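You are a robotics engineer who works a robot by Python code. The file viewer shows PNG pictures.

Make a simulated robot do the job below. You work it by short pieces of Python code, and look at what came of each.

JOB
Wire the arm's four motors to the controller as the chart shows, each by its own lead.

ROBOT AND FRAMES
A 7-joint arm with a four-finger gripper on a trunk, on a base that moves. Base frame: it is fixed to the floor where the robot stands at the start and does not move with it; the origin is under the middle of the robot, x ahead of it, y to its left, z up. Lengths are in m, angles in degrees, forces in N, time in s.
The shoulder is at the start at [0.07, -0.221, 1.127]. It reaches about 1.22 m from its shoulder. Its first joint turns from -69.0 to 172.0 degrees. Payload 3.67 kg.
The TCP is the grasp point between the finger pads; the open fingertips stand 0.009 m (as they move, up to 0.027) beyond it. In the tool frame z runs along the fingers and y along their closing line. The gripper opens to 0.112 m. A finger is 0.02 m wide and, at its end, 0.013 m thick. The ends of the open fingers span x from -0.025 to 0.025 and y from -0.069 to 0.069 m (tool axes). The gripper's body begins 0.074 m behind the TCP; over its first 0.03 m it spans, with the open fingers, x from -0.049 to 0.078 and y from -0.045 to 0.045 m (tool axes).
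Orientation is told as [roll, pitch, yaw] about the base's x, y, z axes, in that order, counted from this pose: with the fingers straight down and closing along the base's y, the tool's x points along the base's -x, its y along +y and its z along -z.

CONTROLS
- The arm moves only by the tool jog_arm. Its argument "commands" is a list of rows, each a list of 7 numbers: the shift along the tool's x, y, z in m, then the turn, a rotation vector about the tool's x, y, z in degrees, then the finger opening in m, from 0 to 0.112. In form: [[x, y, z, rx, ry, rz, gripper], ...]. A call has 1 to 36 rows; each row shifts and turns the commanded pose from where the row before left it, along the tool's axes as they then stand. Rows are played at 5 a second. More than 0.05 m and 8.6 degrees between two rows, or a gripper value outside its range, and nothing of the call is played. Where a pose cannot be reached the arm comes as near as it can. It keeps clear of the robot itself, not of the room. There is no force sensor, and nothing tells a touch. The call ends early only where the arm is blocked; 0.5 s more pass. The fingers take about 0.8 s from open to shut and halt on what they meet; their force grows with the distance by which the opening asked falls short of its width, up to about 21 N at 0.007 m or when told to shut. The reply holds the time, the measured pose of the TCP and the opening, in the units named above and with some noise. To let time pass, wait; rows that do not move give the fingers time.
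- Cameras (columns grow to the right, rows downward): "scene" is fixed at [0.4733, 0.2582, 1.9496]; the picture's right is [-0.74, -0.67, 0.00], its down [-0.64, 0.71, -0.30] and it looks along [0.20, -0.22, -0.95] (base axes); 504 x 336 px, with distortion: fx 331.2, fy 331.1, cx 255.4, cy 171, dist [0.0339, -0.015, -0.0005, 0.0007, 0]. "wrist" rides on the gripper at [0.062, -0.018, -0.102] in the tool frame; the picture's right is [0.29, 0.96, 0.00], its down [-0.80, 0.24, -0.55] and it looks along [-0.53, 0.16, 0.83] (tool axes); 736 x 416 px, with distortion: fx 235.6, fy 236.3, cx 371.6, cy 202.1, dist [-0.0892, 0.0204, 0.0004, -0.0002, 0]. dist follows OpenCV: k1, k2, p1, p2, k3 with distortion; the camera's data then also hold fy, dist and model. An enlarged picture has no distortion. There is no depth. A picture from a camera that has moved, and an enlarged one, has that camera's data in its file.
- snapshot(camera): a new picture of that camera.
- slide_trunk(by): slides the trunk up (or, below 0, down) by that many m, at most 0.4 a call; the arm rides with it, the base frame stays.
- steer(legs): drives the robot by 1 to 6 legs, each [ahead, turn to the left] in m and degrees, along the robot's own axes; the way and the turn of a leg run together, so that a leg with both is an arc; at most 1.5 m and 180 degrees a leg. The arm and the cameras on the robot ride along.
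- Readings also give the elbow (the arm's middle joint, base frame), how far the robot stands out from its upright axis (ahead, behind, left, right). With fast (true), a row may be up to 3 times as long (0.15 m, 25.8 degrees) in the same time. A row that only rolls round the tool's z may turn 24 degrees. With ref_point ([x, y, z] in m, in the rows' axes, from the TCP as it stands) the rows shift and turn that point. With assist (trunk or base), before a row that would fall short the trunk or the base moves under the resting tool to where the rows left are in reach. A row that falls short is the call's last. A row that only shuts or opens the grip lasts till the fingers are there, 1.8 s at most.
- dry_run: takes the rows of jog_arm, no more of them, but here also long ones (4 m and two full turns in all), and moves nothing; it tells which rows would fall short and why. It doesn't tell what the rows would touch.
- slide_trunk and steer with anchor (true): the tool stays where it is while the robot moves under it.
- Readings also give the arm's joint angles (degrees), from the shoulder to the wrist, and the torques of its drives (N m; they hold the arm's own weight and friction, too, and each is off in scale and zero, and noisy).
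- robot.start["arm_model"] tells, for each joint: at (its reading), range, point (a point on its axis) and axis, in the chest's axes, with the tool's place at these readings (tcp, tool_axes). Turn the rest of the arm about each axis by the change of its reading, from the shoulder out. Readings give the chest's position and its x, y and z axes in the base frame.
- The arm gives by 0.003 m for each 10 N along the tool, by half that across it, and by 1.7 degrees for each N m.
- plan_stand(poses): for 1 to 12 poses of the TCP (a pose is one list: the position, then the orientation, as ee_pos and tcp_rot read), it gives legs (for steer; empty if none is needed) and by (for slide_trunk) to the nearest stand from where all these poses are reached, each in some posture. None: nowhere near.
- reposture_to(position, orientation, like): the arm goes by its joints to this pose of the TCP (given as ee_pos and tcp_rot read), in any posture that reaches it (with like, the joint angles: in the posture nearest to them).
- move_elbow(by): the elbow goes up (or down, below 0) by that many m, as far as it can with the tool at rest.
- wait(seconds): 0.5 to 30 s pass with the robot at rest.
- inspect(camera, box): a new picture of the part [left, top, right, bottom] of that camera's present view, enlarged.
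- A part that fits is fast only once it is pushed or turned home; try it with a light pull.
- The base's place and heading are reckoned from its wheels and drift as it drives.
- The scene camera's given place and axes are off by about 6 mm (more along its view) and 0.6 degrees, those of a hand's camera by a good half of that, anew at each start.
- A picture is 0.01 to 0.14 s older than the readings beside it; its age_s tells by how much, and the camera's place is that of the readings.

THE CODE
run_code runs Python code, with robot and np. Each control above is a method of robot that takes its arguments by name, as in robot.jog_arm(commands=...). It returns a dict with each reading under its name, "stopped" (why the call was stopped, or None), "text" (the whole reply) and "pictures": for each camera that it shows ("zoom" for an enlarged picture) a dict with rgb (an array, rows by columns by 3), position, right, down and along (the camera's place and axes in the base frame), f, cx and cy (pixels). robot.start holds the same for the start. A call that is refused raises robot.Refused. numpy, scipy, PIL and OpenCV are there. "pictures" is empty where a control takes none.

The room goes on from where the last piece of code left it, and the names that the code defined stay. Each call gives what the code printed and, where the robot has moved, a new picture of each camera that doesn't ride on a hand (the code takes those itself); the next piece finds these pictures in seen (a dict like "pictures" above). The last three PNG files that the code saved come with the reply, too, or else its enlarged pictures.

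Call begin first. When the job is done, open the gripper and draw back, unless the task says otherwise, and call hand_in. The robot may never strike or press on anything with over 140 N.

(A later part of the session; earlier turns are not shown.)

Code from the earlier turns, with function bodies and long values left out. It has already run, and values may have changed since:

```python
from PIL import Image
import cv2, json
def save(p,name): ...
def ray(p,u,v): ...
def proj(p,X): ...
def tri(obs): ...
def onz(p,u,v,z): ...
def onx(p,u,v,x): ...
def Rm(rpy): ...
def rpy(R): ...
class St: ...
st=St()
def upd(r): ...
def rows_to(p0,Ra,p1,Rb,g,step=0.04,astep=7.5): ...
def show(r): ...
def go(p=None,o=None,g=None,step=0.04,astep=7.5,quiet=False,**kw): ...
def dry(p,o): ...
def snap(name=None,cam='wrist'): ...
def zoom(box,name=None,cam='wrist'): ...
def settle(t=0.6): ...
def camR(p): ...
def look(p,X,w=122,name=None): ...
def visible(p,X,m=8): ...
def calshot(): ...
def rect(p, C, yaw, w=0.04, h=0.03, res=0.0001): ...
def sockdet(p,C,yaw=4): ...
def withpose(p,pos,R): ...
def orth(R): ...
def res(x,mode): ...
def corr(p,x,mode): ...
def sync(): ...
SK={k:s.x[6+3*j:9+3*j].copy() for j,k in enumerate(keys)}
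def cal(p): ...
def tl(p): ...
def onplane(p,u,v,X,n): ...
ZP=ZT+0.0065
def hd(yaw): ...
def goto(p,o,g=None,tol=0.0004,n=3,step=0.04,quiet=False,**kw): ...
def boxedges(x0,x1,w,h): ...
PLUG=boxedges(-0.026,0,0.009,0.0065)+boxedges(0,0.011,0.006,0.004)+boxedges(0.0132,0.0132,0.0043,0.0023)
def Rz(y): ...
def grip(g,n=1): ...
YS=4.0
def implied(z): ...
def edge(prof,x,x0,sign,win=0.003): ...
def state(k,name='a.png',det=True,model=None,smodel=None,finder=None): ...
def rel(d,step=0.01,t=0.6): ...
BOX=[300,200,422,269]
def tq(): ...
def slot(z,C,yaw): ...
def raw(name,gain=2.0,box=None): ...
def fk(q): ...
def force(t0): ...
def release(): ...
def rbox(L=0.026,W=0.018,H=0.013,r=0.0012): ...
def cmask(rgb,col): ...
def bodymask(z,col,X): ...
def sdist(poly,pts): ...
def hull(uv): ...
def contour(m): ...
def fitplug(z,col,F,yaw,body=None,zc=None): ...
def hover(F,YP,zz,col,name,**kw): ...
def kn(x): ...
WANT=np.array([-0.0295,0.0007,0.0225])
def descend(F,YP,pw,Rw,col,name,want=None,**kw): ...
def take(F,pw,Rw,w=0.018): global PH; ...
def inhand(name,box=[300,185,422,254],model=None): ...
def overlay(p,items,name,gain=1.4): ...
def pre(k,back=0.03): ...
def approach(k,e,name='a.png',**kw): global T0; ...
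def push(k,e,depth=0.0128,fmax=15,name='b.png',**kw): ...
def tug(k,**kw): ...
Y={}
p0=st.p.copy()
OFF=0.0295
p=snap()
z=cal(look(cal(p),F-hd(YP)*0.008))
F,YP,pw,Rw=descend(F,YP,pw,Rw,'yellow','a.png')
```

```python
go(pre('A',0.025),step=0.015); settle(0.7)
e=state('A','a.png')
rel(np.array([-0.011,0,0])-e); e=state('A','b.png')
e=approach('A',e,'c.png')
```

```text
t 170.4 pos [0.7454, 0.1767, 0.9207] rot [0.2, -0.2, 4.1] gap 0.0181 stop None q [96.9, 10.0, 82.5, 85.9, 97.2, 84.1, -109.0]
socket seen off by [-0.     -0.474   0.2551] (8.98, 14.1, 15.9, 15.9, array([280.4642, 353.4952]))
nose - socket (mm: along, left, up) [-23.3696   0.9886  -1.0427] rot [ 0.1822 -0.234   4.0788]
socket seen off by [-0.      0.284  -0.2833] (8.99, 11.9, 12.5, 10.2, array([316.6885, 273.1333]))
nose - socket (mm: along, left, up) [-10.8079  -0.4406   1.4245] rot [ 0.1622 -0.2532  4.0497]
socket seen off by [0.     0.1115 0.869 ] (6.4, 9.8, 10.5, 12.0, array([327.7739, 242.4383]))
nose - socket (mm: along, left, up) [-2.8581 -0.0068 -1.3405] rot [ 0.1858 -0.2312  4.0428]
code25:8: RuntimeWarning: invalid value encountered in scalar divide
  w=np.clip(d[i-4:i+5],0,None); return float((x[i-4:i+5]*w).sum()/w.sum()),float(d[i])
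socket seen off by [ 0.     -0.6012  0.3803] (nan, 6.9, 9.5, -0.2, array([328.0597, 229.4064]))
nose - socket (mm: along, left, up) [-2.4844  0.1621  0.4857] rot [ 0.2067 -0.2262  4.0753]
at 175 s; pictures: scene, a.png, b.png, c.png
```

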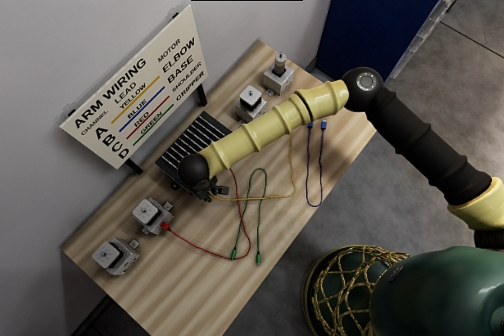

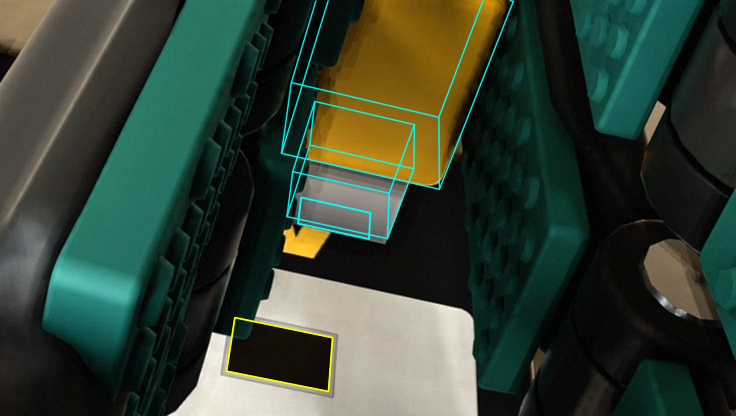

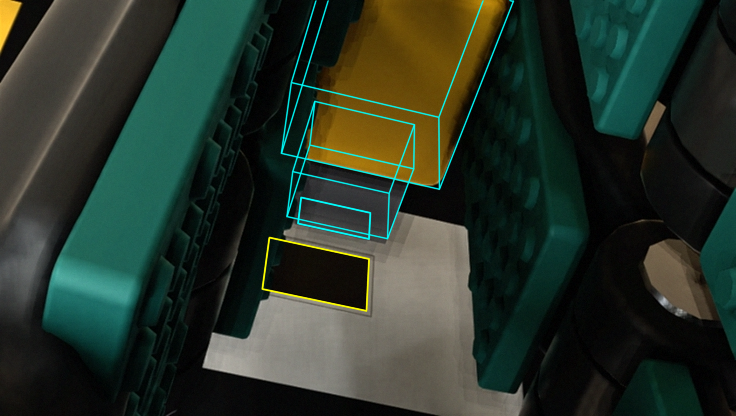

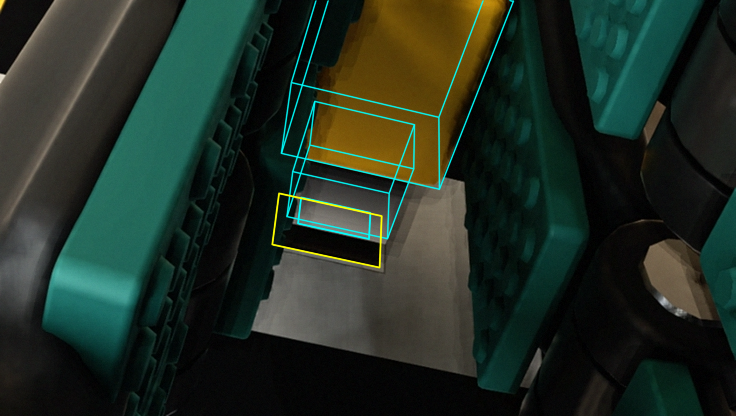

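```python
ok=push('A',e); raw('c.png')
if ok and tug('A'):
    release(); p=snap('a.png'); look(cal(p),SK['A'],name='b.png')
```

```text
nose - socket (mm: along, left, up) [2.7581 0.1258 0.5427] rot [0.012  0.0511 3.8939]
   force [2.  2.1 0. ] gap 0.0181
nose - socket (mm: along, left, up) [ 5.627   0.2368 -0.6627] rot [0.1742 0.0299 4.046 ]
   force [2.9 0.8 2. ] gap 0.0181
nose - socket (mm: along, left, up) [ 8.1236 -0.0958 -1.3203] rot [0.1065 0.1028 4.0186]
   force [3.4 1.3 1.8] gap 0.0181
nose - socket (mm: along, left, up) [ 9.7697 -0.4853 -0.3936] rot [0.1061 0.2351 3.9405]
   force [8.  1.6 2. ] gap 0.0181
nose - socket (mm: along, left, up) [10.391  -0.0315 -1.1649] rot [0.1165 0.3518 4.1586]
   force [12.2  0.9 -0.5] gap 0.0181
nose - socket (mm: along, left, up) [14.0098 -0.6951 -0.7363] rot [0.0974 0.1777 4.0957]
   force [ 9.4  1.  -0.8] gap 0.0181
nose - socket (mm: along, left, up) [14.2234 -0.7024 -1.1542] rot [0.091  0.3109 4.0774]
   force [10.8  1.3  1.2] gap 0.0181
nose - socket (mm: along, left, up) [14.0809 -0.302  -0.675 ] rot [-0.0454  0.4746  4.0641]
   force [16.   1.9  0.7] gap 0.0181
HOME
unloaded [ 2.4 -0.1  1.3]
nose - socket (mm: along, left, up) [14.1436 -0.2853 -1.3622] rot [ 0.2219 -0.2651  4.1662]
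   pull [-1.8 -1.7  1.6]
nose - socket (mm: along, left, up) [14.1406 -0.3359 -1.3598] rot [ 0.2251 -0.2658  4.1674]
   pull [-1.7 -2.   0.2]
nose - socket (mm: along, left, up) [13.7537 -0.2666 -1.0917] rot [ 0.2117 -0.3265  4.269 ]
   pull [-4.2 -3.5  2.1]
held True rest [ 1.5 -2.2  1.7]
at 194 s; pictures: scene, c.png, a.png, b.png
```

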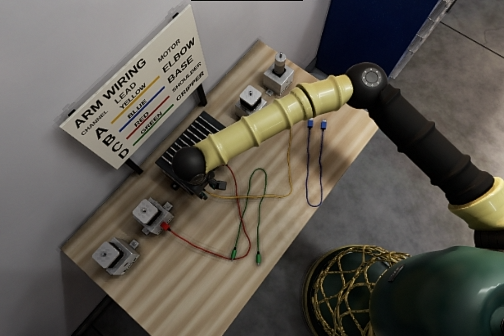

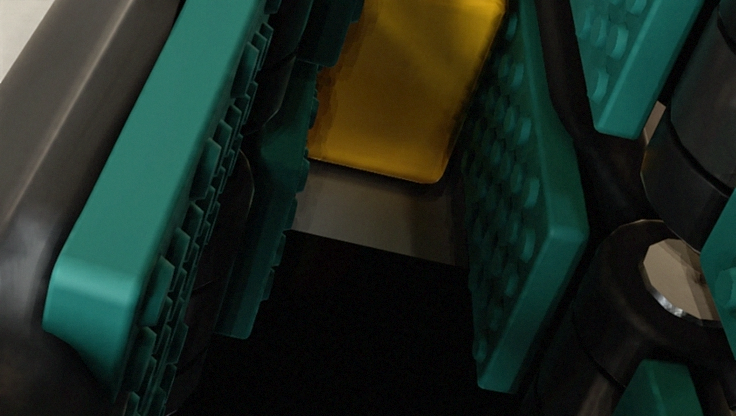

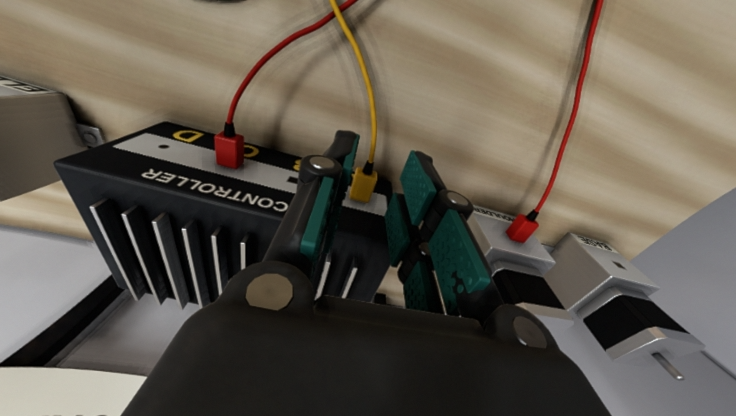

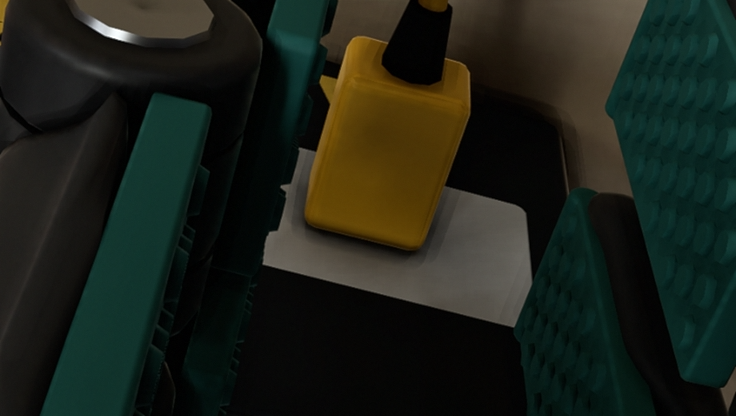

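```python
go([0.73,0.16,1.0],quiet=True)
F,YP=Y['y2']
go(np.r_[(F-hd(YP)*OFF)[:2],0.97],[0,0,YP],g=0.05,step=0.035); settle()
p=snap('a.png'); z=cal(look(cal(p),F-hd(YP)*0.01,w=150)); F,YP=fitplug(z,'yellow',F,YP); overlay(z,[(PLUG,F,Rz(YP),(0,255,255))],'b.png')
st.g=0.033
F,YP,pw,Rw=hover(F,YP,0.902,'yellow','c.png')
```

```text
t 198.2 pos [0.7643, -0.2358, 0.9714] rot [0.4, 0.0, -46.2] gap 0.0501 stop None q [103.7, 48.6, 79.1, 100.7, 98.8, 87.3, -82.7]
fit [ 781.6  -258.12  -45.72] med px 0.79
fit [ 779.79 -259.42  -46.61] med px 1.3
plug in tool [-0.0277 -0.0053  0.0451] yaw off -0.9778790078133 rot [  0.304    0.1518 -45.6346]
at 201 s; pictures: scene, a.png, b.png, c.png
```

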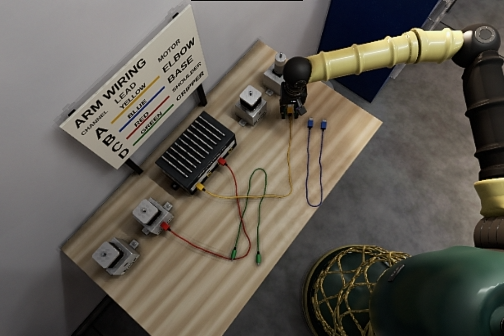

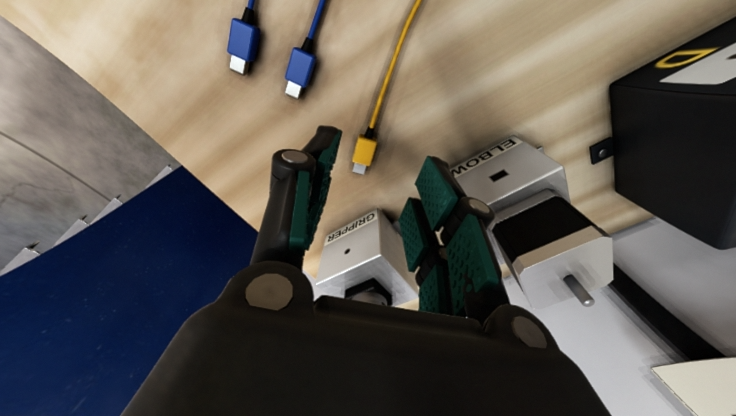

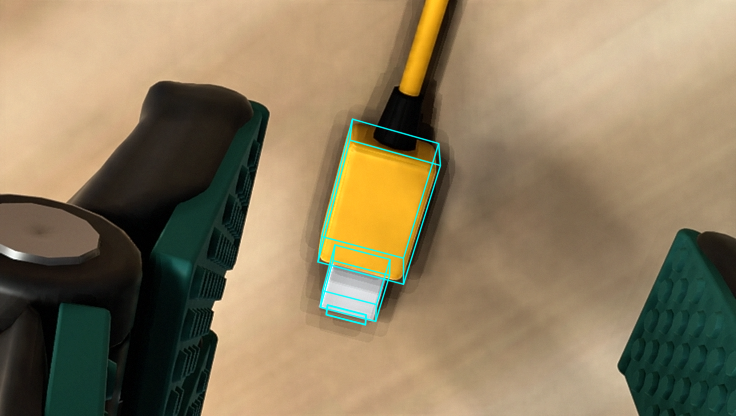

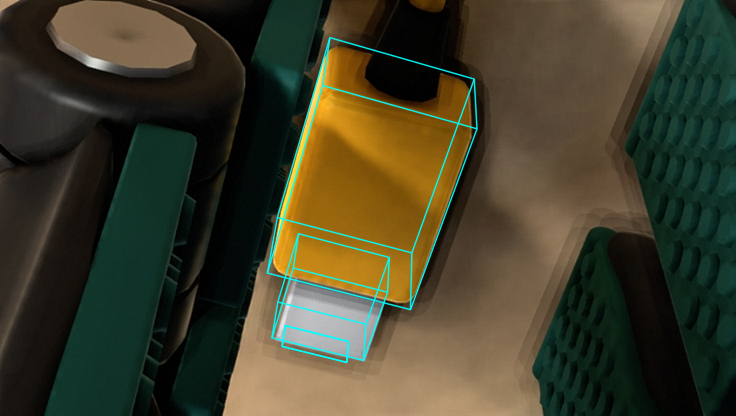

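```python
def centre(F,YP,pw,Rw,col,name,want=None,**kw):
    want=WANT if want is None else want
    return descend(F,YP,pw,Rw,col,name,want=want+[0,0,0.018],**kw)
F,YP,pw,Rw=centre(F,YP,pw,Rw,'yellow','a.png')
F,YP,pw,Rw=descend(F,YP,pw,Rw,'yellow','a.png')
take(F,pw,Rw); zh=inhand('a.png')
go(pre('el',0.05),[0,0,YS],step=0.02,astep=6,quiet=True)
go(pre('el',0.025),step=0.015); settle(0.7)
e=state('el','b.png')
rel(np.array([-0.011,0,0])-e); e=state('el','c.png')
```

```text
fit [ 780.51 -259.03  -45.98] med px 1.06
plug in tool [-0.0293  0.0027  0.0405] yaw off 0.5705007631772006 rot [  0.3049   0.1395 -46.5527] [ 0.759  -0.2387  0.896 ]
fit [ 780.16 -258.54  -46.12] med px 0.86
plug in tool [-0.0299  0.0018  0.0232] yaw off -0.09621045883434931 rot [  0.2973  -0.2711 -46.0232] [ 0.7584 -0.2376  0.8785]
gap 0.018
gap 0.018 PH [-0.0299  0.0007  0.0232]
t 210.0 pos [0.7671, -0.1574, 0.9227] rot [0.0, -0.3, 3.9] gap 0.018 stop None q [98.1, 41.8, 80.8, 100.2, 95.1, 85.1, -126.3]
socket seen off by [ 0.     -0.435   0.6923] (8.94, 13.5, 13.4, 14.0, array([291.7258, 340.9988]))
nose - socket (mm: along, left, up) [-22.4444   0.0301  -0.7325] rot [-0.062  -0.3466  3.8716]
socket seen off by [-0.     -0.8741  0.4559] (8.95, 11.9, 11.5, 11.9, array([320.4814, 274.4499]))
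nose - socket (mm: along, left, up) [-10.9655  -0.8362   0.1972] rot [-0.0232 -0.3902  3.8867]
at 212 s; pictures: scene, a.png, b.png, c.png
```

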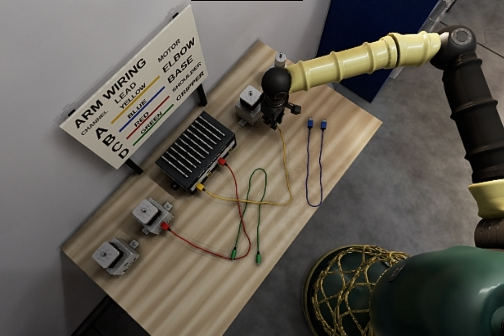

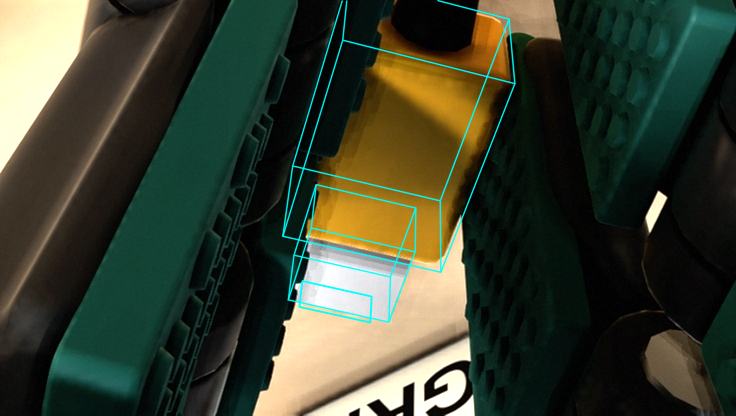

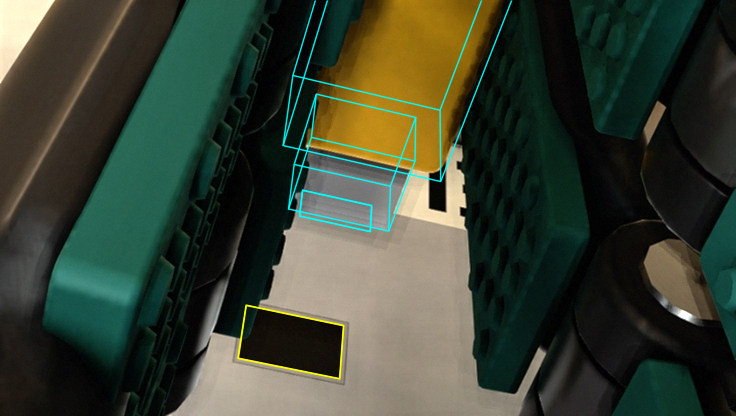

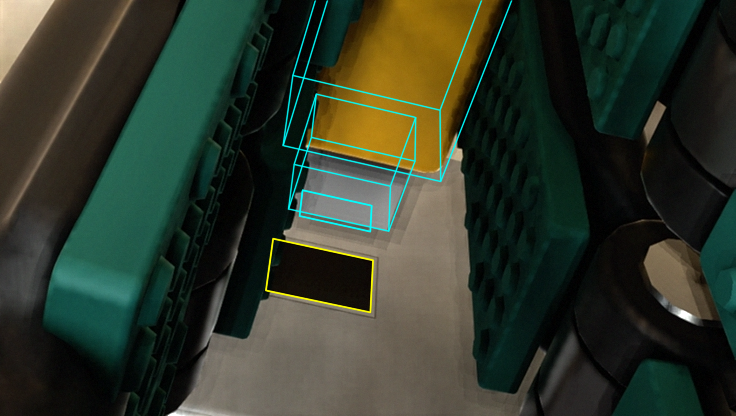

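```python
import warnings; warnings.simplefilter('ignore')
e=approach('el',e,'c.png')
ok=push('el',e); raw('c.png')
if ok and tug('el'):
    release(); p=snap('a.png'); look(cal(p),SK['el'],name='b.png')
```

```text
socket seen off by [-0.     -0.3929 -0.369 ] (10.59, 8.7, 9.2, 0.1, array([331.094 , 224.4842]))
nose - socket (mm: along, left, up) [-4.1101 -0.3518  1.9225] rot [-0.0276 -0.3804  3.9045]
socket seen off by [ 0.      0.4338 -1.1419] (5.87, 9.7, 9.2, 8.6, array([331.1877, 226.3721]))
nose - socket (mm: along, left, up) [-3.1266 -0.2006  0.5149] rot [-0.0403 -0.3824  3.845 ]
nose - socket (mm: along, left, up) [ 5.2947  0.5407 -1.5666] rot [-0.1098 -0.2625  3.815 ]
   force [2.  0.1 0.2] gap 0.018
nose - socket (mm: along, left, up) [ 6.9298 -0.673  -0.8212] rot [-0.1626 -0.2183  3.9002]
   force [3.  0.2 0.1] gap 0.018
nose - socket (mm: along, left, up) [ 8.6949  0.8329 -0.1217] rot [-0.0894 -0.0358  3.7445]
   force [ 6.8  1.7 -0.7] gap 0.018
nose - socket (mm: along, left, up) [10.423  -0.2542 -0.789 ] rot [-0.2573  0.1935  3.6601]
   force [11.1  2.1 -0.4] gap 0.018
nose - socket (mm: along, left, up) [13.7264  1.0943 -1.3953] rot [-0.2326  0.1221  3.6705]
   force [ 9.4  2.8 -0.9] gap 0.018
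nose - socket (mm: along, left, up) [14.3553  0.8338 -2.0538] rot [-0.2368  0.1206  3.6665]
   force [10.4  2.8 -2. ] gap 0.018
nose - socket (mm: along, left, up) [14.3365 -0.0941 -1.0003] rot [-0.2256  0.2742  3.8032]
   force [14.5  1.9 -0.8] gap 0.018
nose - socket (mm: along, left, up) [13.828   0.0145 -1.3973] rot [-0.1841  0.4932  3.7124]
   force [19.1  2.5 -1.1] gap 0.018
HOME
unloaded [ 4.7 -0.8 -0.9]
nose - socket (mm: along, left, up) [14.3629 -0.3205 -1.6795] rot [-0.0259 -0.5058  3.927 ]
   pull [-4.4 -1.5  0.5]
held True rest [ 0.6 -1.7 -0.3]
at 233 s; pictures: scene, c.png, a.png, b.png
```

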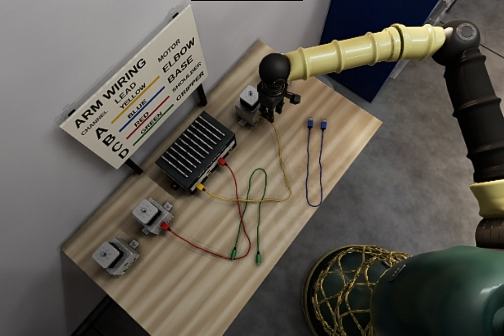

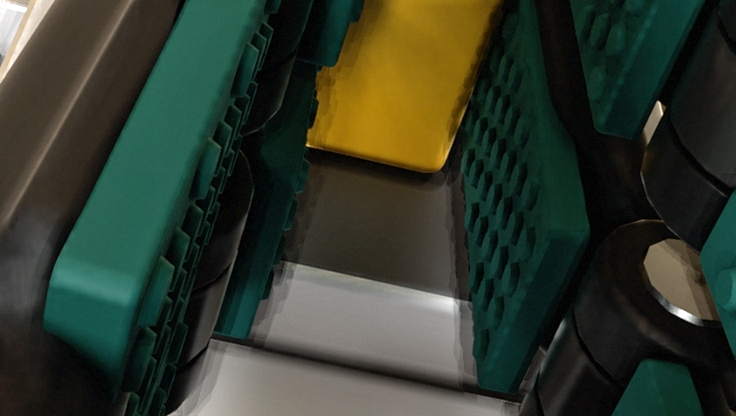

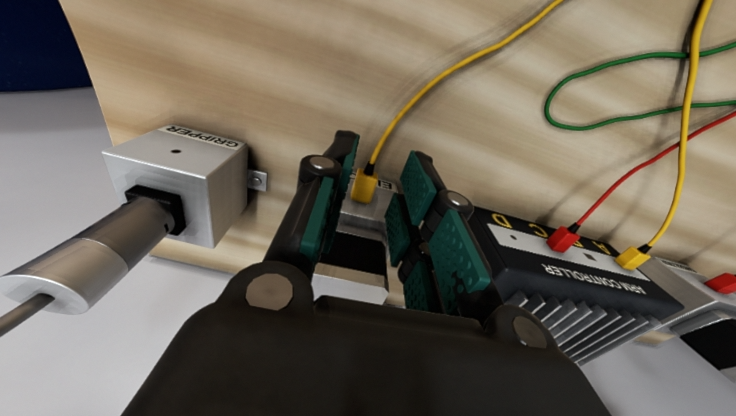

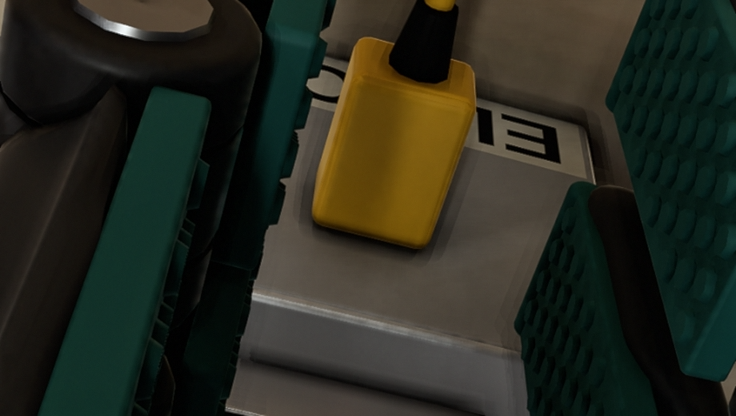

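```python
go([0.76,-0.15,1.0],quiet=True)
go([0.56,0.20,0.99],[0,0,-48],g=0.09,step=0.035); settle()
G1=snap('a.png'); pc=cal(G1)
G1z=look(pc,np.array([0.55,0.22,0.852]),w=300,name='b.png')
```

```text
t 237.4 pos [0.5631, 0.2007, 0.9868] rot [0.3, -0.4, -48.0] gap 0.0898 stop None q [105.1, 10.1, 84.0, 107.2, 102.9, 82.6, -36.5]
at 238 s; pictures: scene, a.png, b.png
```

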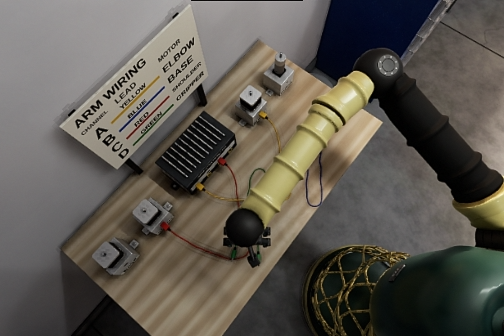

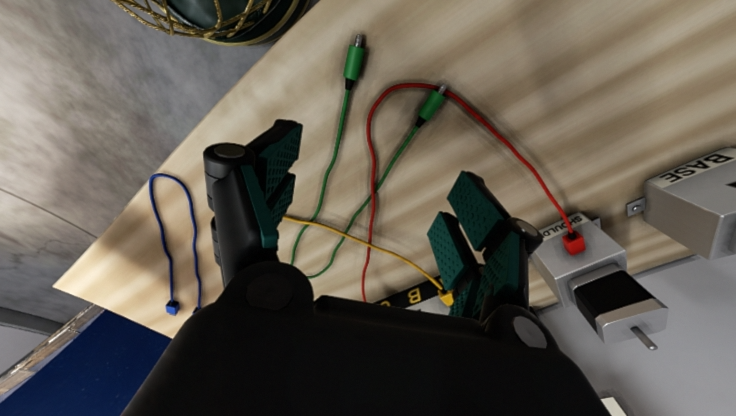

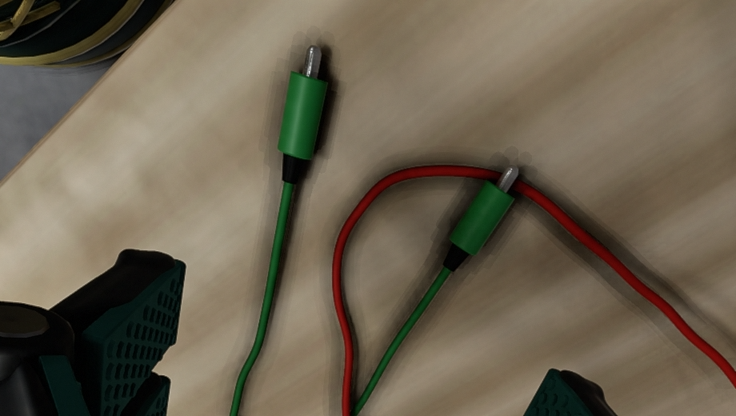

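```python
z=cal(G1z)
a=onz(z,338,265,0.8515); b=onz(z,384,184,0.8515); c=onz(z,355,217,0.8515); print(a,b,c)
YC=np.degrees(np.arctan2(*(a-b)[1::-1])); print(YC)
def foot(g): return sum([[(np.array([x0,s*g/2,0]),np.array([x1,s*g/2,0])),(np.array([x0,s*(g/2+.013),0]),np.array([x1,s*(g/2+.013),0])),(np.array([x0,s*g/2,0]),np.array([x0,s*(g/2+.013),0])),(np.array([x1,s*g/2,0]),np.array([x1,s*(g/2+.013),0]))] for s in(-1,1) for x0,x1 in((-.025,-.005),(.005,.025))],[])
CP=(a+b)/2*0.6+c*0.4
overlay(z,[(foot(0.02),CP,Rz(YC),(0,255,255))],'a.png')
go(np.r_[CP[:2],0.92],[0,0,YC],g=0.02,step=0.02); settle()
p=snap('b.png'); z=cal(look(cal(p),CP,w=200)); pw,Rw=implied(z); print(pw)
overlay(z,[(foot(0.02),np.r_[pw[:2],0.8515],Rz(YC),(0,255,255))],'c.png')
```

```text
[0.5581 0.2007 0.8515] [0.5401 0.2338 0.8515] [0.5448 0.2173 0.8515]
-61.62664504527975
t 239.3 pos [0.5502, 0.2169, 0.9185] rot [-0.2, -0.1, -61.7] gap 0.0195 stop None q [102.4, 7.4, 79.2, 107.5, 99.2, 77.9, -20.5]
[0.55   0.2166 0.9189]
at 240 s; pictures: scene, a.png, b.png, c.png
```

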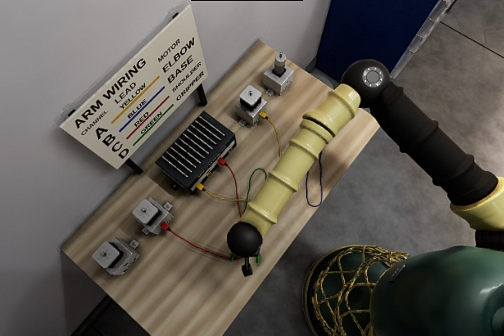

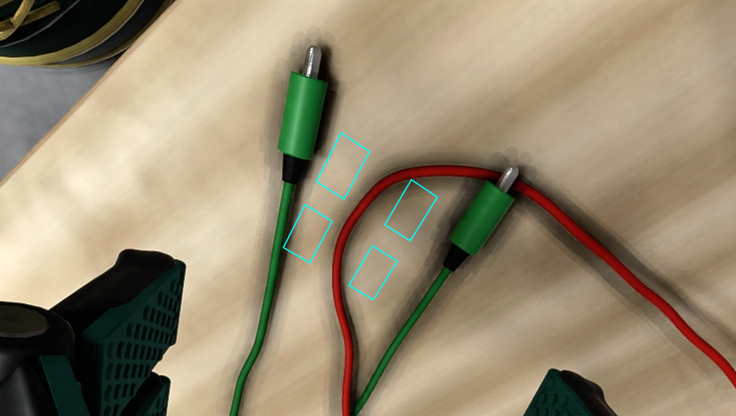

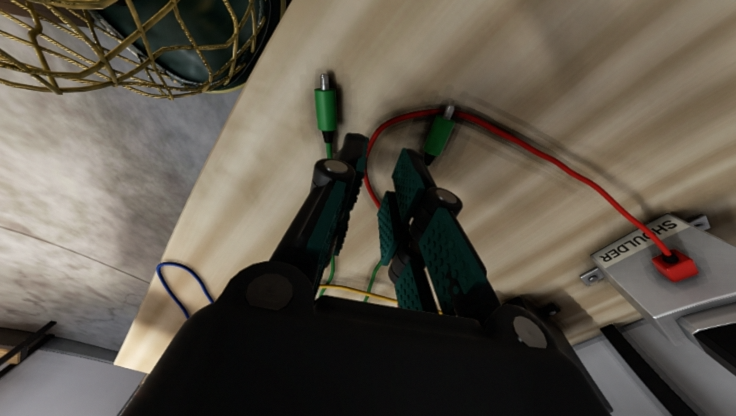

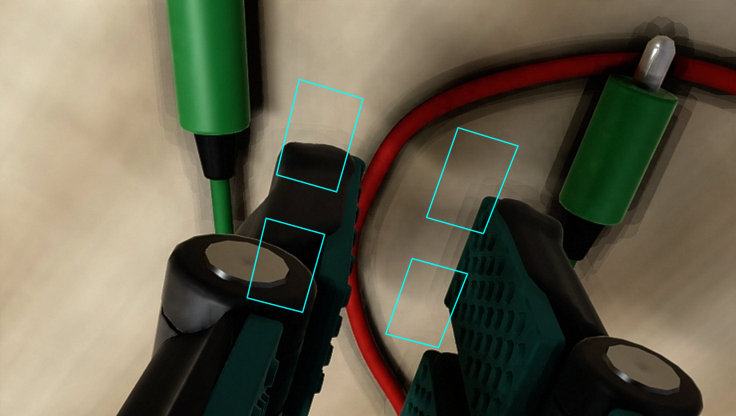

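```python
go(st.p+np.r_[CP[:2]-pw[:2],0.879-pw[2]],step=0.008); settle(); z=cal(zoom(BOX)); pw,Rw=implied(z); print(pw)
if pw[2]>0.8782: go(st.p+[0,0,0.8775-pw[2]],quiet=True); settle(); print(st.mp)
grip(0.0,2); settle(0.5); print('gap',st.gap)
go(st.p+hd(115)*0.025+[0,0,0.004],step=0.006); settle(0.5); snap('a.png')
go(st.p+hd(115)*0.01+[0,0,0.055],step=0.012); settle(0.5); snap('b.png')
```

```text
t 241.4 pos [0.5471, 0.2188, 0.8795] rot [-0.1, 0.0, -61.7] gap 0.0195 stop None q [99.9, 6.8, 77.2, 107.6, 96.0, 76.0, -19.5]
[0.5467 0.2188 0.8801]
[0.5478 0.2182 0.8798]
gap 0.0
t 246.1 pos [0.5364, 0.2425, 0.8793] rot [0.1, -0.1, -61.6] gap 0.0 stop None q [100.0, 4.2, 77.4, 106.6, 96.2, 75.9, -17.8]
t 247.9 pos [0.532, 0.2487, 0.9375] rot [0.3, 0.0, -61.5] gap 0.0 stop None q [103.3, 4.0, 80.8, 106.2, 100.4, 78.5, -18.2]
at 248 s; pictures: scene, a.png, b.png
```

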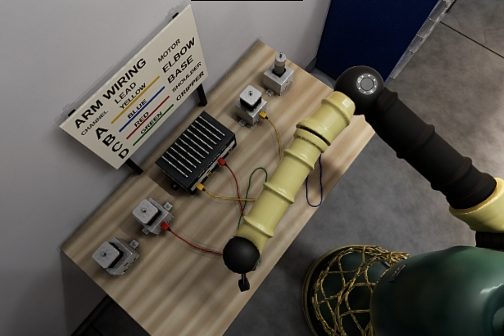

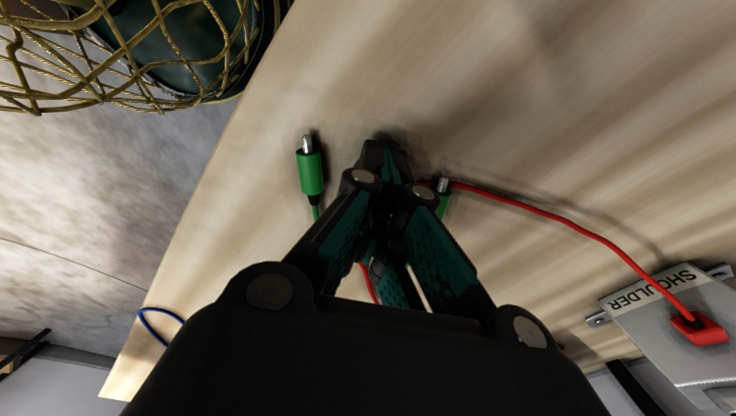

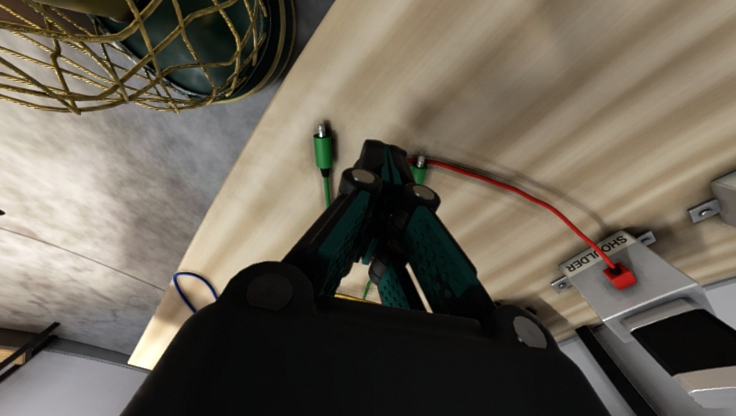

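```python
go(np.r_[CP[:2],0.92],[0,0,YC],g=0.02,step=0.02); settle(0.8)
p=snap('b.png'); z=cal(look(cal(p),CP,w=200)); pw,Rw=implied(z); print(pw)
overlay(z,[(foot(0.02),np.r_[pw[:2],0.8515],Rz(YC),(0,255,255))],'c.png')
```

```text
t 249.4 pos [0.5478, 0.2174, 0.9177] rot [0.1, 0.0, -61.6] gap 0.0199 stop None q [101.8, 7.5, 79.5, 107.8, 98.5, 77.9, -20.0]
[0.5477 0.2174 0.9172]
at 250 s; pictures: scene, b.png, c.png
```

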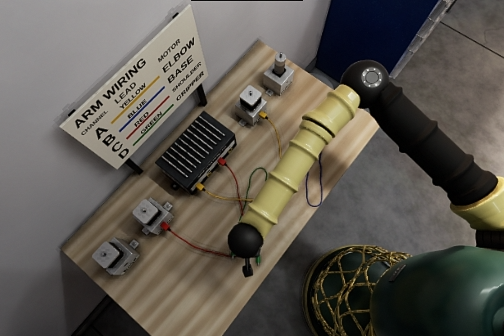

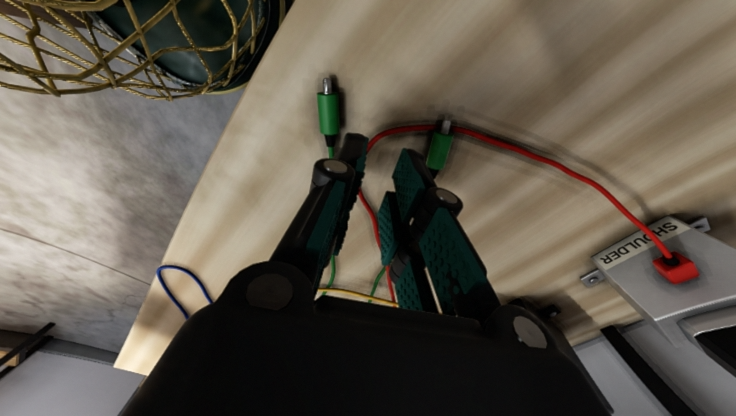

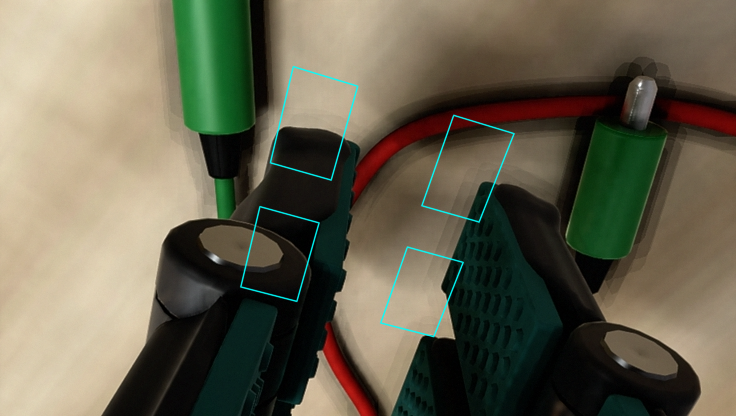

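```python
go([0.565,0.205,0.96],[0,0,-55],g=0.11,step=0.02); settle(0.8)
G2=snap('a.png'); G2z=look(cal(G2),np.array([0.57,0.21,0.852]),w=320,name='b.png')
def topview(z,C,w=0.24,h=0.24,res=0.0003,zz=0.8515):
    # rows: +x up, columns: +y left
    a=(np.arange(int(w/res))-int(w/res)/2+.5)*res;b=(np.arange(int(h/res))-int(h/res)/2+.5)*res
    A,B=np.meshgrid(a,b);X=np.stack([C[0]-B,C[1]-A,0*A+zz],-1)
    uv=proj(z,X.reshape(-1,3)).reshape(A.shape+(2,)).astype(np.float32)
    im=cv2.remap(z['rgb'],uv[...,0],uv[...,1],cv2.INTER_LINEAR)
    for x in np.arange(np.ceil((C[0]-h/2)/0.02)*0.02,C[0]+h/2,0.02):
        r=int((C[0]-x)/res+len(b)/2); cv2.line(im,(0,r),(12,r),(0,255,255)); cv2.putText(im,'%.2f'%x,(14,r+4),0,0.4,(0,255,255))
    for y in np.arange(np.ceil((C[1]-w/2)/0.02)*0.02,C[1]+w/2,0.02):
        c=int((C[1]-y)/res+len(a)/2); cv2.line(im,(c,0),(c,12),(0,255,255)); cv2.putText(im,'%.2f'%y,(c-14,24),0,0.4,(0,255,255))
    return im
Image.fromarray(topview(cal(G2z),[0.58,0.22])).save('c.png')
```

```text
t 251.3 pos [0.5688, 0.2062, 0.9561] rot [0.2, 0.2, -55.0] gap 0.1103 stop None q [103.9, 9.4, 82.1, 106.5, 101.6, 80.6, -29.7]
at 252 s; pictures: scene, a.png, b.png, c.png
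```

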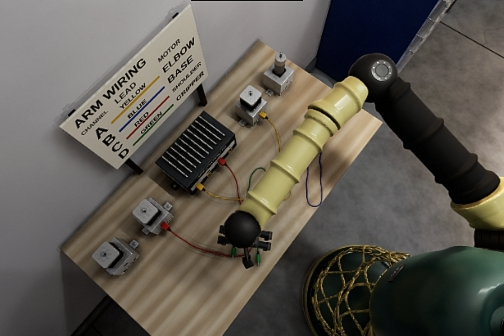

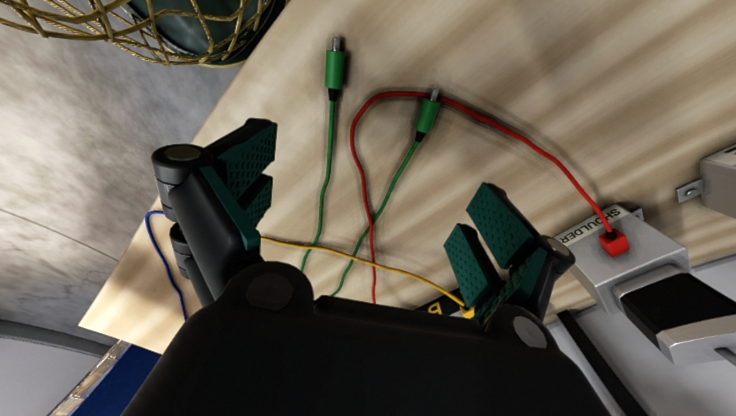

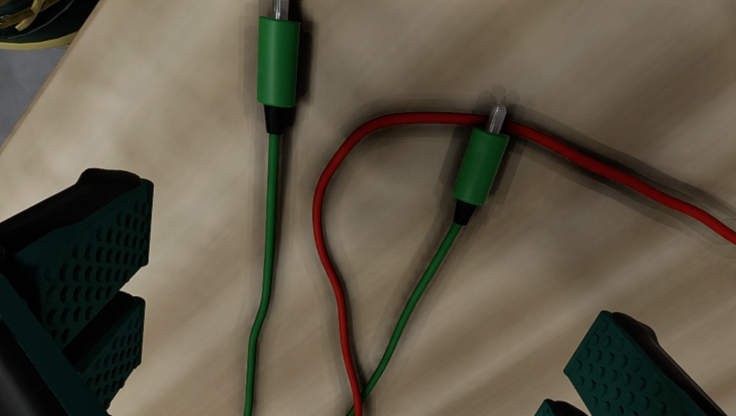

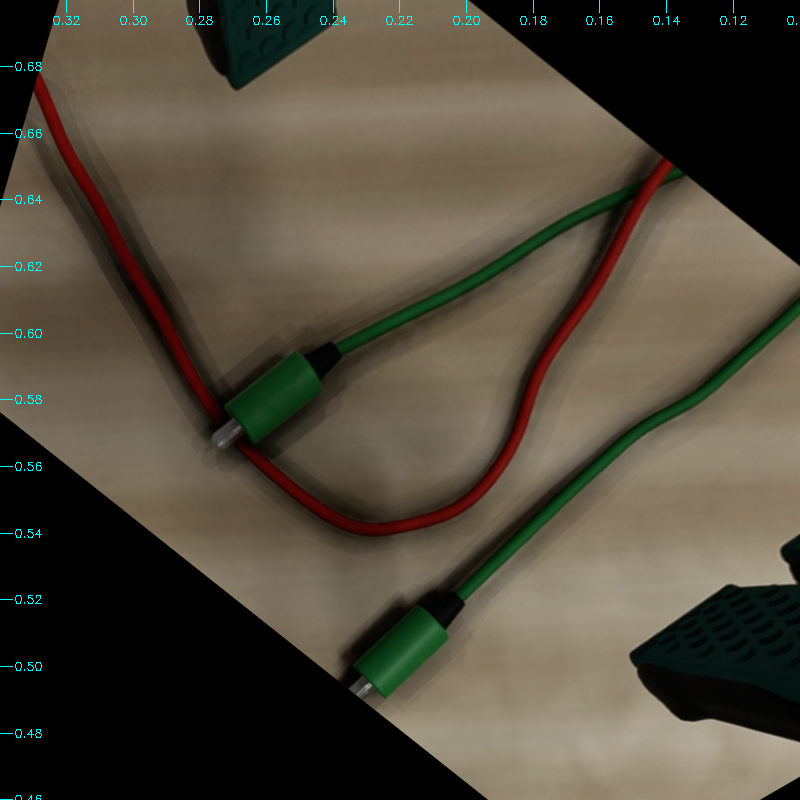

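```python
YC=-31; CP=np.array([0.5855,0.179,0.8515])
go(np.r_[(CP+hd(YC)*0.003)[:2],0.93],[0,6,YC],g=0.018,step=0.02,quiet=True)
go(np.r_[(CP+hd(YC)*0.003)[:2],0.897],step=0.012); settle(0.8)
def tipview(name,g):
    p=snap(); z=cal(look(cal(p),CP+hd(YC)*0.01,w=160)); pw,Rw=implied(z); tip=pw+Rw@[0,0.0007,0.027]; print('tcp',pw,'tip',tip)
    overlay(z,[(foot(g),np.r_[tip[:2],0.8515],Rz(YC),(0,255,255))],name); return tip
tip=tipview('a.png',0.018); T0=tq()
```

```text
t 254.5 pos [0.5901, 0.1779, 0.8957] rot [0.2, 5.9, -30.9] gap 0.0175 stop None q [96.8, 13.8, 81.7, 105.6, 99.6, 78.6, -59.0]
tcp [0.5896 0.1774 0.8957] tip [0.5877 0.1795 0.8688]
at 255 s; pictures: scene, a.png
```

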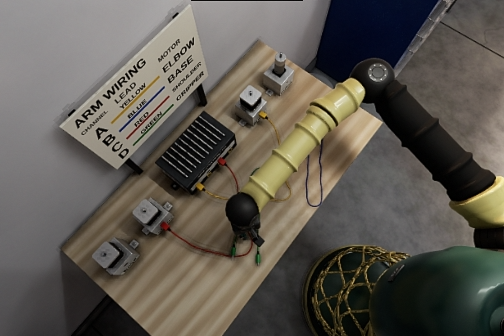

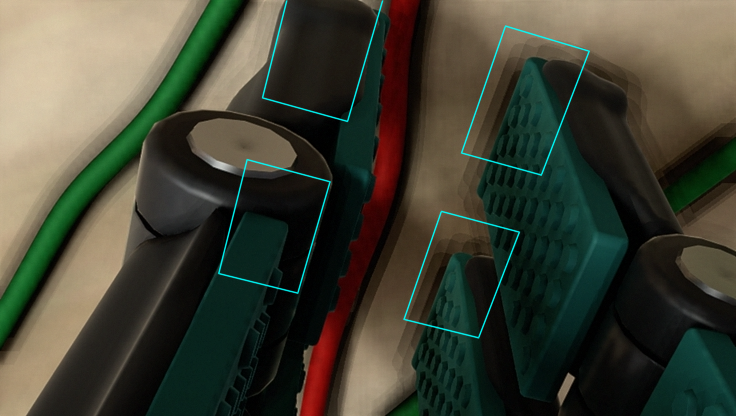

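```python
go(st.p-hd(YC+90)*0.002+[0,0,-0.008],step=0.005,quiet=True); settle(); tip=tipview('a.png',0.018); T0=tq()
for i in range(5):
    dz=0.8790-st.mp[2]
    if dz>-0.0005: break
    go(st.p+[0,0,max(dz,-0.008)],step=0.004,quiet=True); settle(); f=force(T0); print(st.mp,f)
    if f[2]<-4: break
tip=tipview('b.png',0.018)
grip(0.0,2); settle(0.5); print('gap',st.gap,force(T0)); raw('c.png',box=[310,150,450,260])
```

```text
tcp [0.5876 0.1771 0.8871] tip [0.5856 0.1793 0.8603]
[0.5902 0.1761 0.8813] [-0.4 -0.2  0.3]
[0.5894 0.1766 0.8801] [-0.4  0.5 -1.6]
[0.5893 0.1767 0.88  ] [-0.2  0.3 -7. ]
tcp [0.5887 0.1757 0.88  ] tip [0.5868 0.1777 0.8531]
gap 0.0032 [ 0.9  0.2 -4.5]
at 261 s; pictures: scene, a.png, b.png, c.png
```

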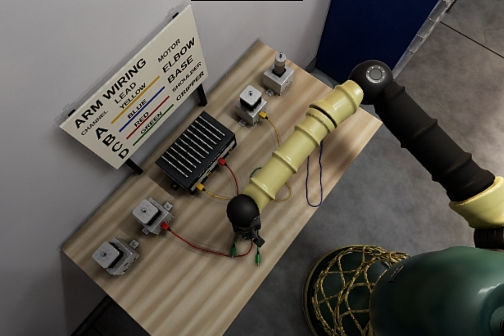

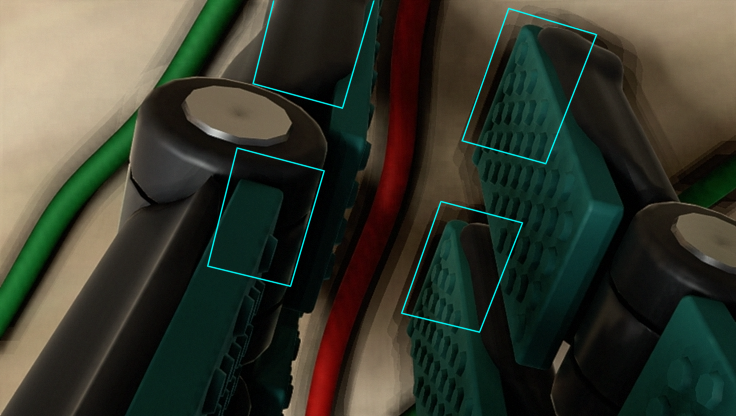

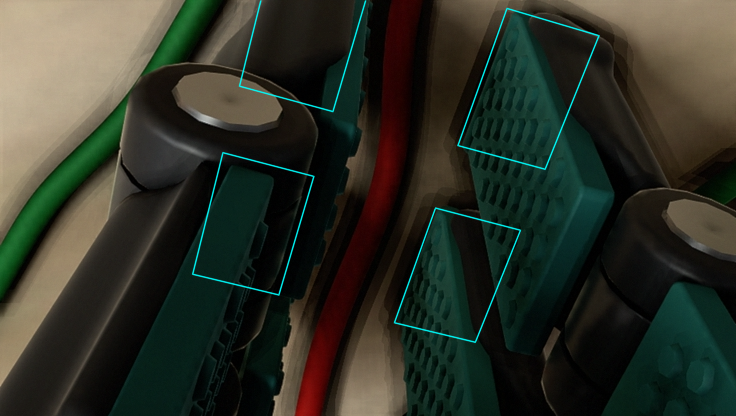

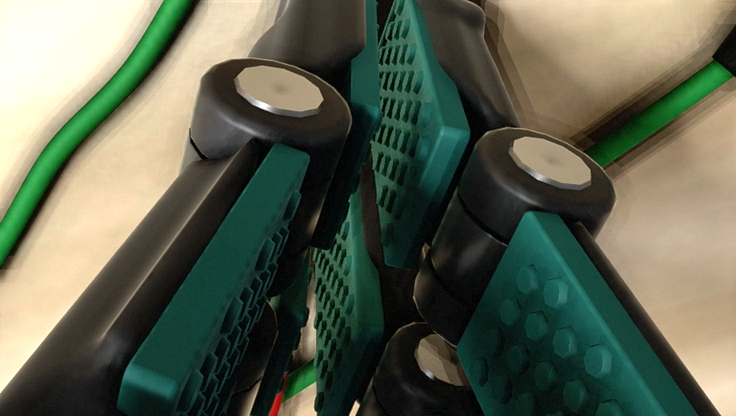

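```python
go(st.p+[0,0,0.012],step=0.006,quiet=True)
go([0.592,0.195,0.96],[0,0,-36],step=0.012); settle(0.6); print(st.gap); snap('a.png')
go([0.61,0.225,1.0],[0,0,-45],step=0.012); settle(0.6); print(st.gap); snap('b.png')
zoom([150,170,300,280],'c.png',cam='scene')
```

```text
t 264.1 pos [0.5935, 0.196, 0.9593] rot [0.1, -0.3, -35.7] gap 0.0032 stop None q [102.6, 10.7, 83.1, 104.5, 100.6, 82.7, -51.9]
0.0032
t 266.3 pos [0.6147, 0.2242, 1.0] rot [0.2, -0.4, -45.1] gap 0.0032 stop None q [105.0, 7.4, 84.4, 98.5, 103.8, 84.5, -45.4]
0.0032
at 267 s; pictures: scene, a.png, b.png, c.png
```

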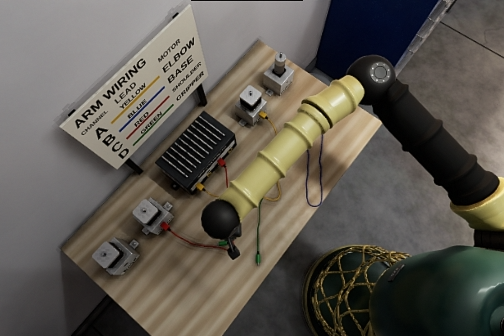

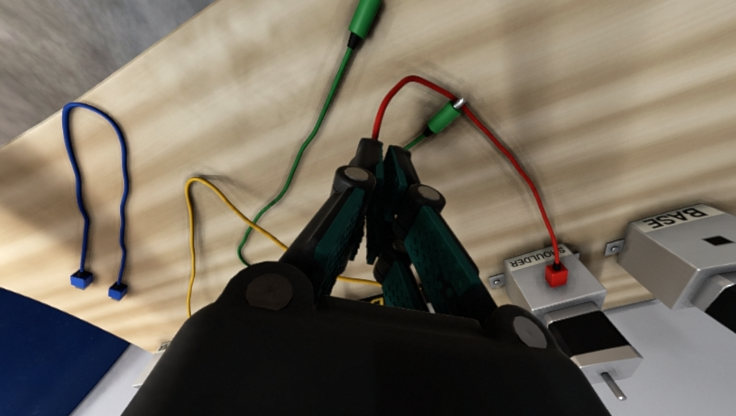

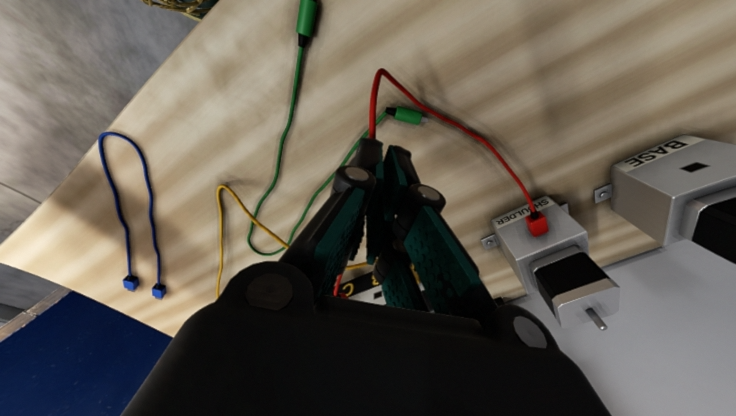

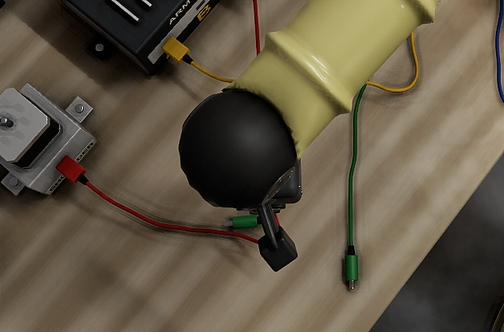

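```python
p=cal(snap()); print('green1',onz(p,392,112,0.857),onz(p,424,120,0.857),'green2',onz(p,304,42,0.857))
T0=tq()
go([0.67,0.262,0.985],[0,0,-72],step=0.012,astep=5); settle(0.6); print(st.gap); snap('a.png')
zoom([150,170,300,280],'c.png',cam='scene')
```

```text
green1 [0.6103 0.2499 0.857 ] [0.6329 0.2757 0.857 ] green2 [0.5175 0.2083 0.857 ]
t 268.7 pos [0.673, 0.2639, 0.9839] rot [0.3, -0.2, -72.2] gap 0.0032 stop None q [104.8, 2.1, 81.3, 86.9, 104.9, 83.0, -25.0]
0.0032
at 269 s; pictures: scene, a.png, c.png
```

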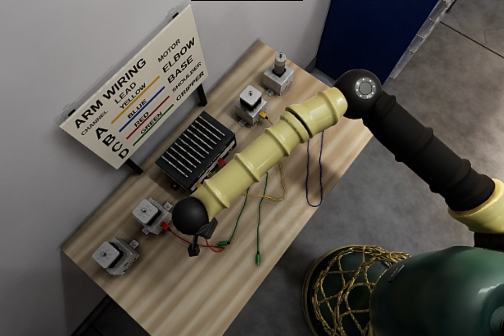

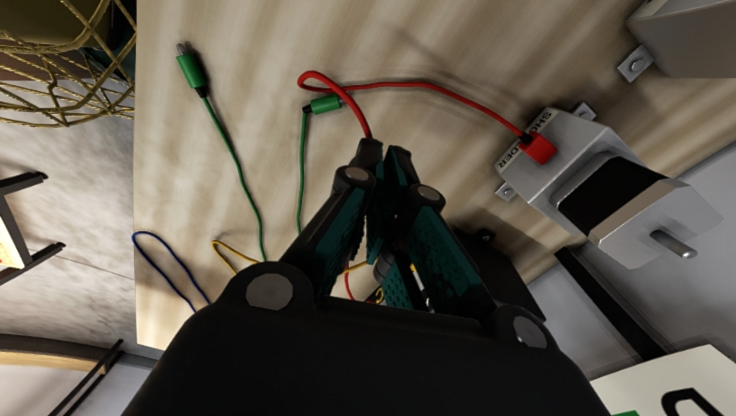

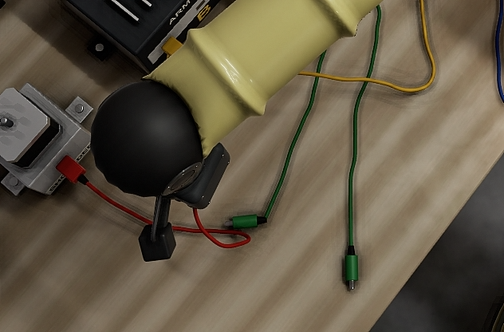

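```python
go([0.70,0.285,0.96],[0,0,-100],step=0.012,astep=5); settle(0.6); print(st.gap); snap('a.png')
go([0.70,0.285,0.905],step=0.012); settle(0.6); snap('b.png')
zoom([130,170,280,290],'c.png',cam='scene')
```

```text
t 271.1 pos [0.7048, 0.2838, 0.9605] rot [0.3, 0.3, -100.1] gap 0.0032 stop None q [103.8, -1.0, 78.9, 80.5, 105.4, 81.1, -0.9]
0.0032
t 273.0 pos [0.7036, 0.2851, 0.9052] rot [0.3, 0.2, -100.0] gap 0.0032 stop None q [100.9, -1.3, 76.3, 81.0, 102.9, 77.9, -0.2]
at 274 s; pictures: scene, a.png, b.png, c.png
```

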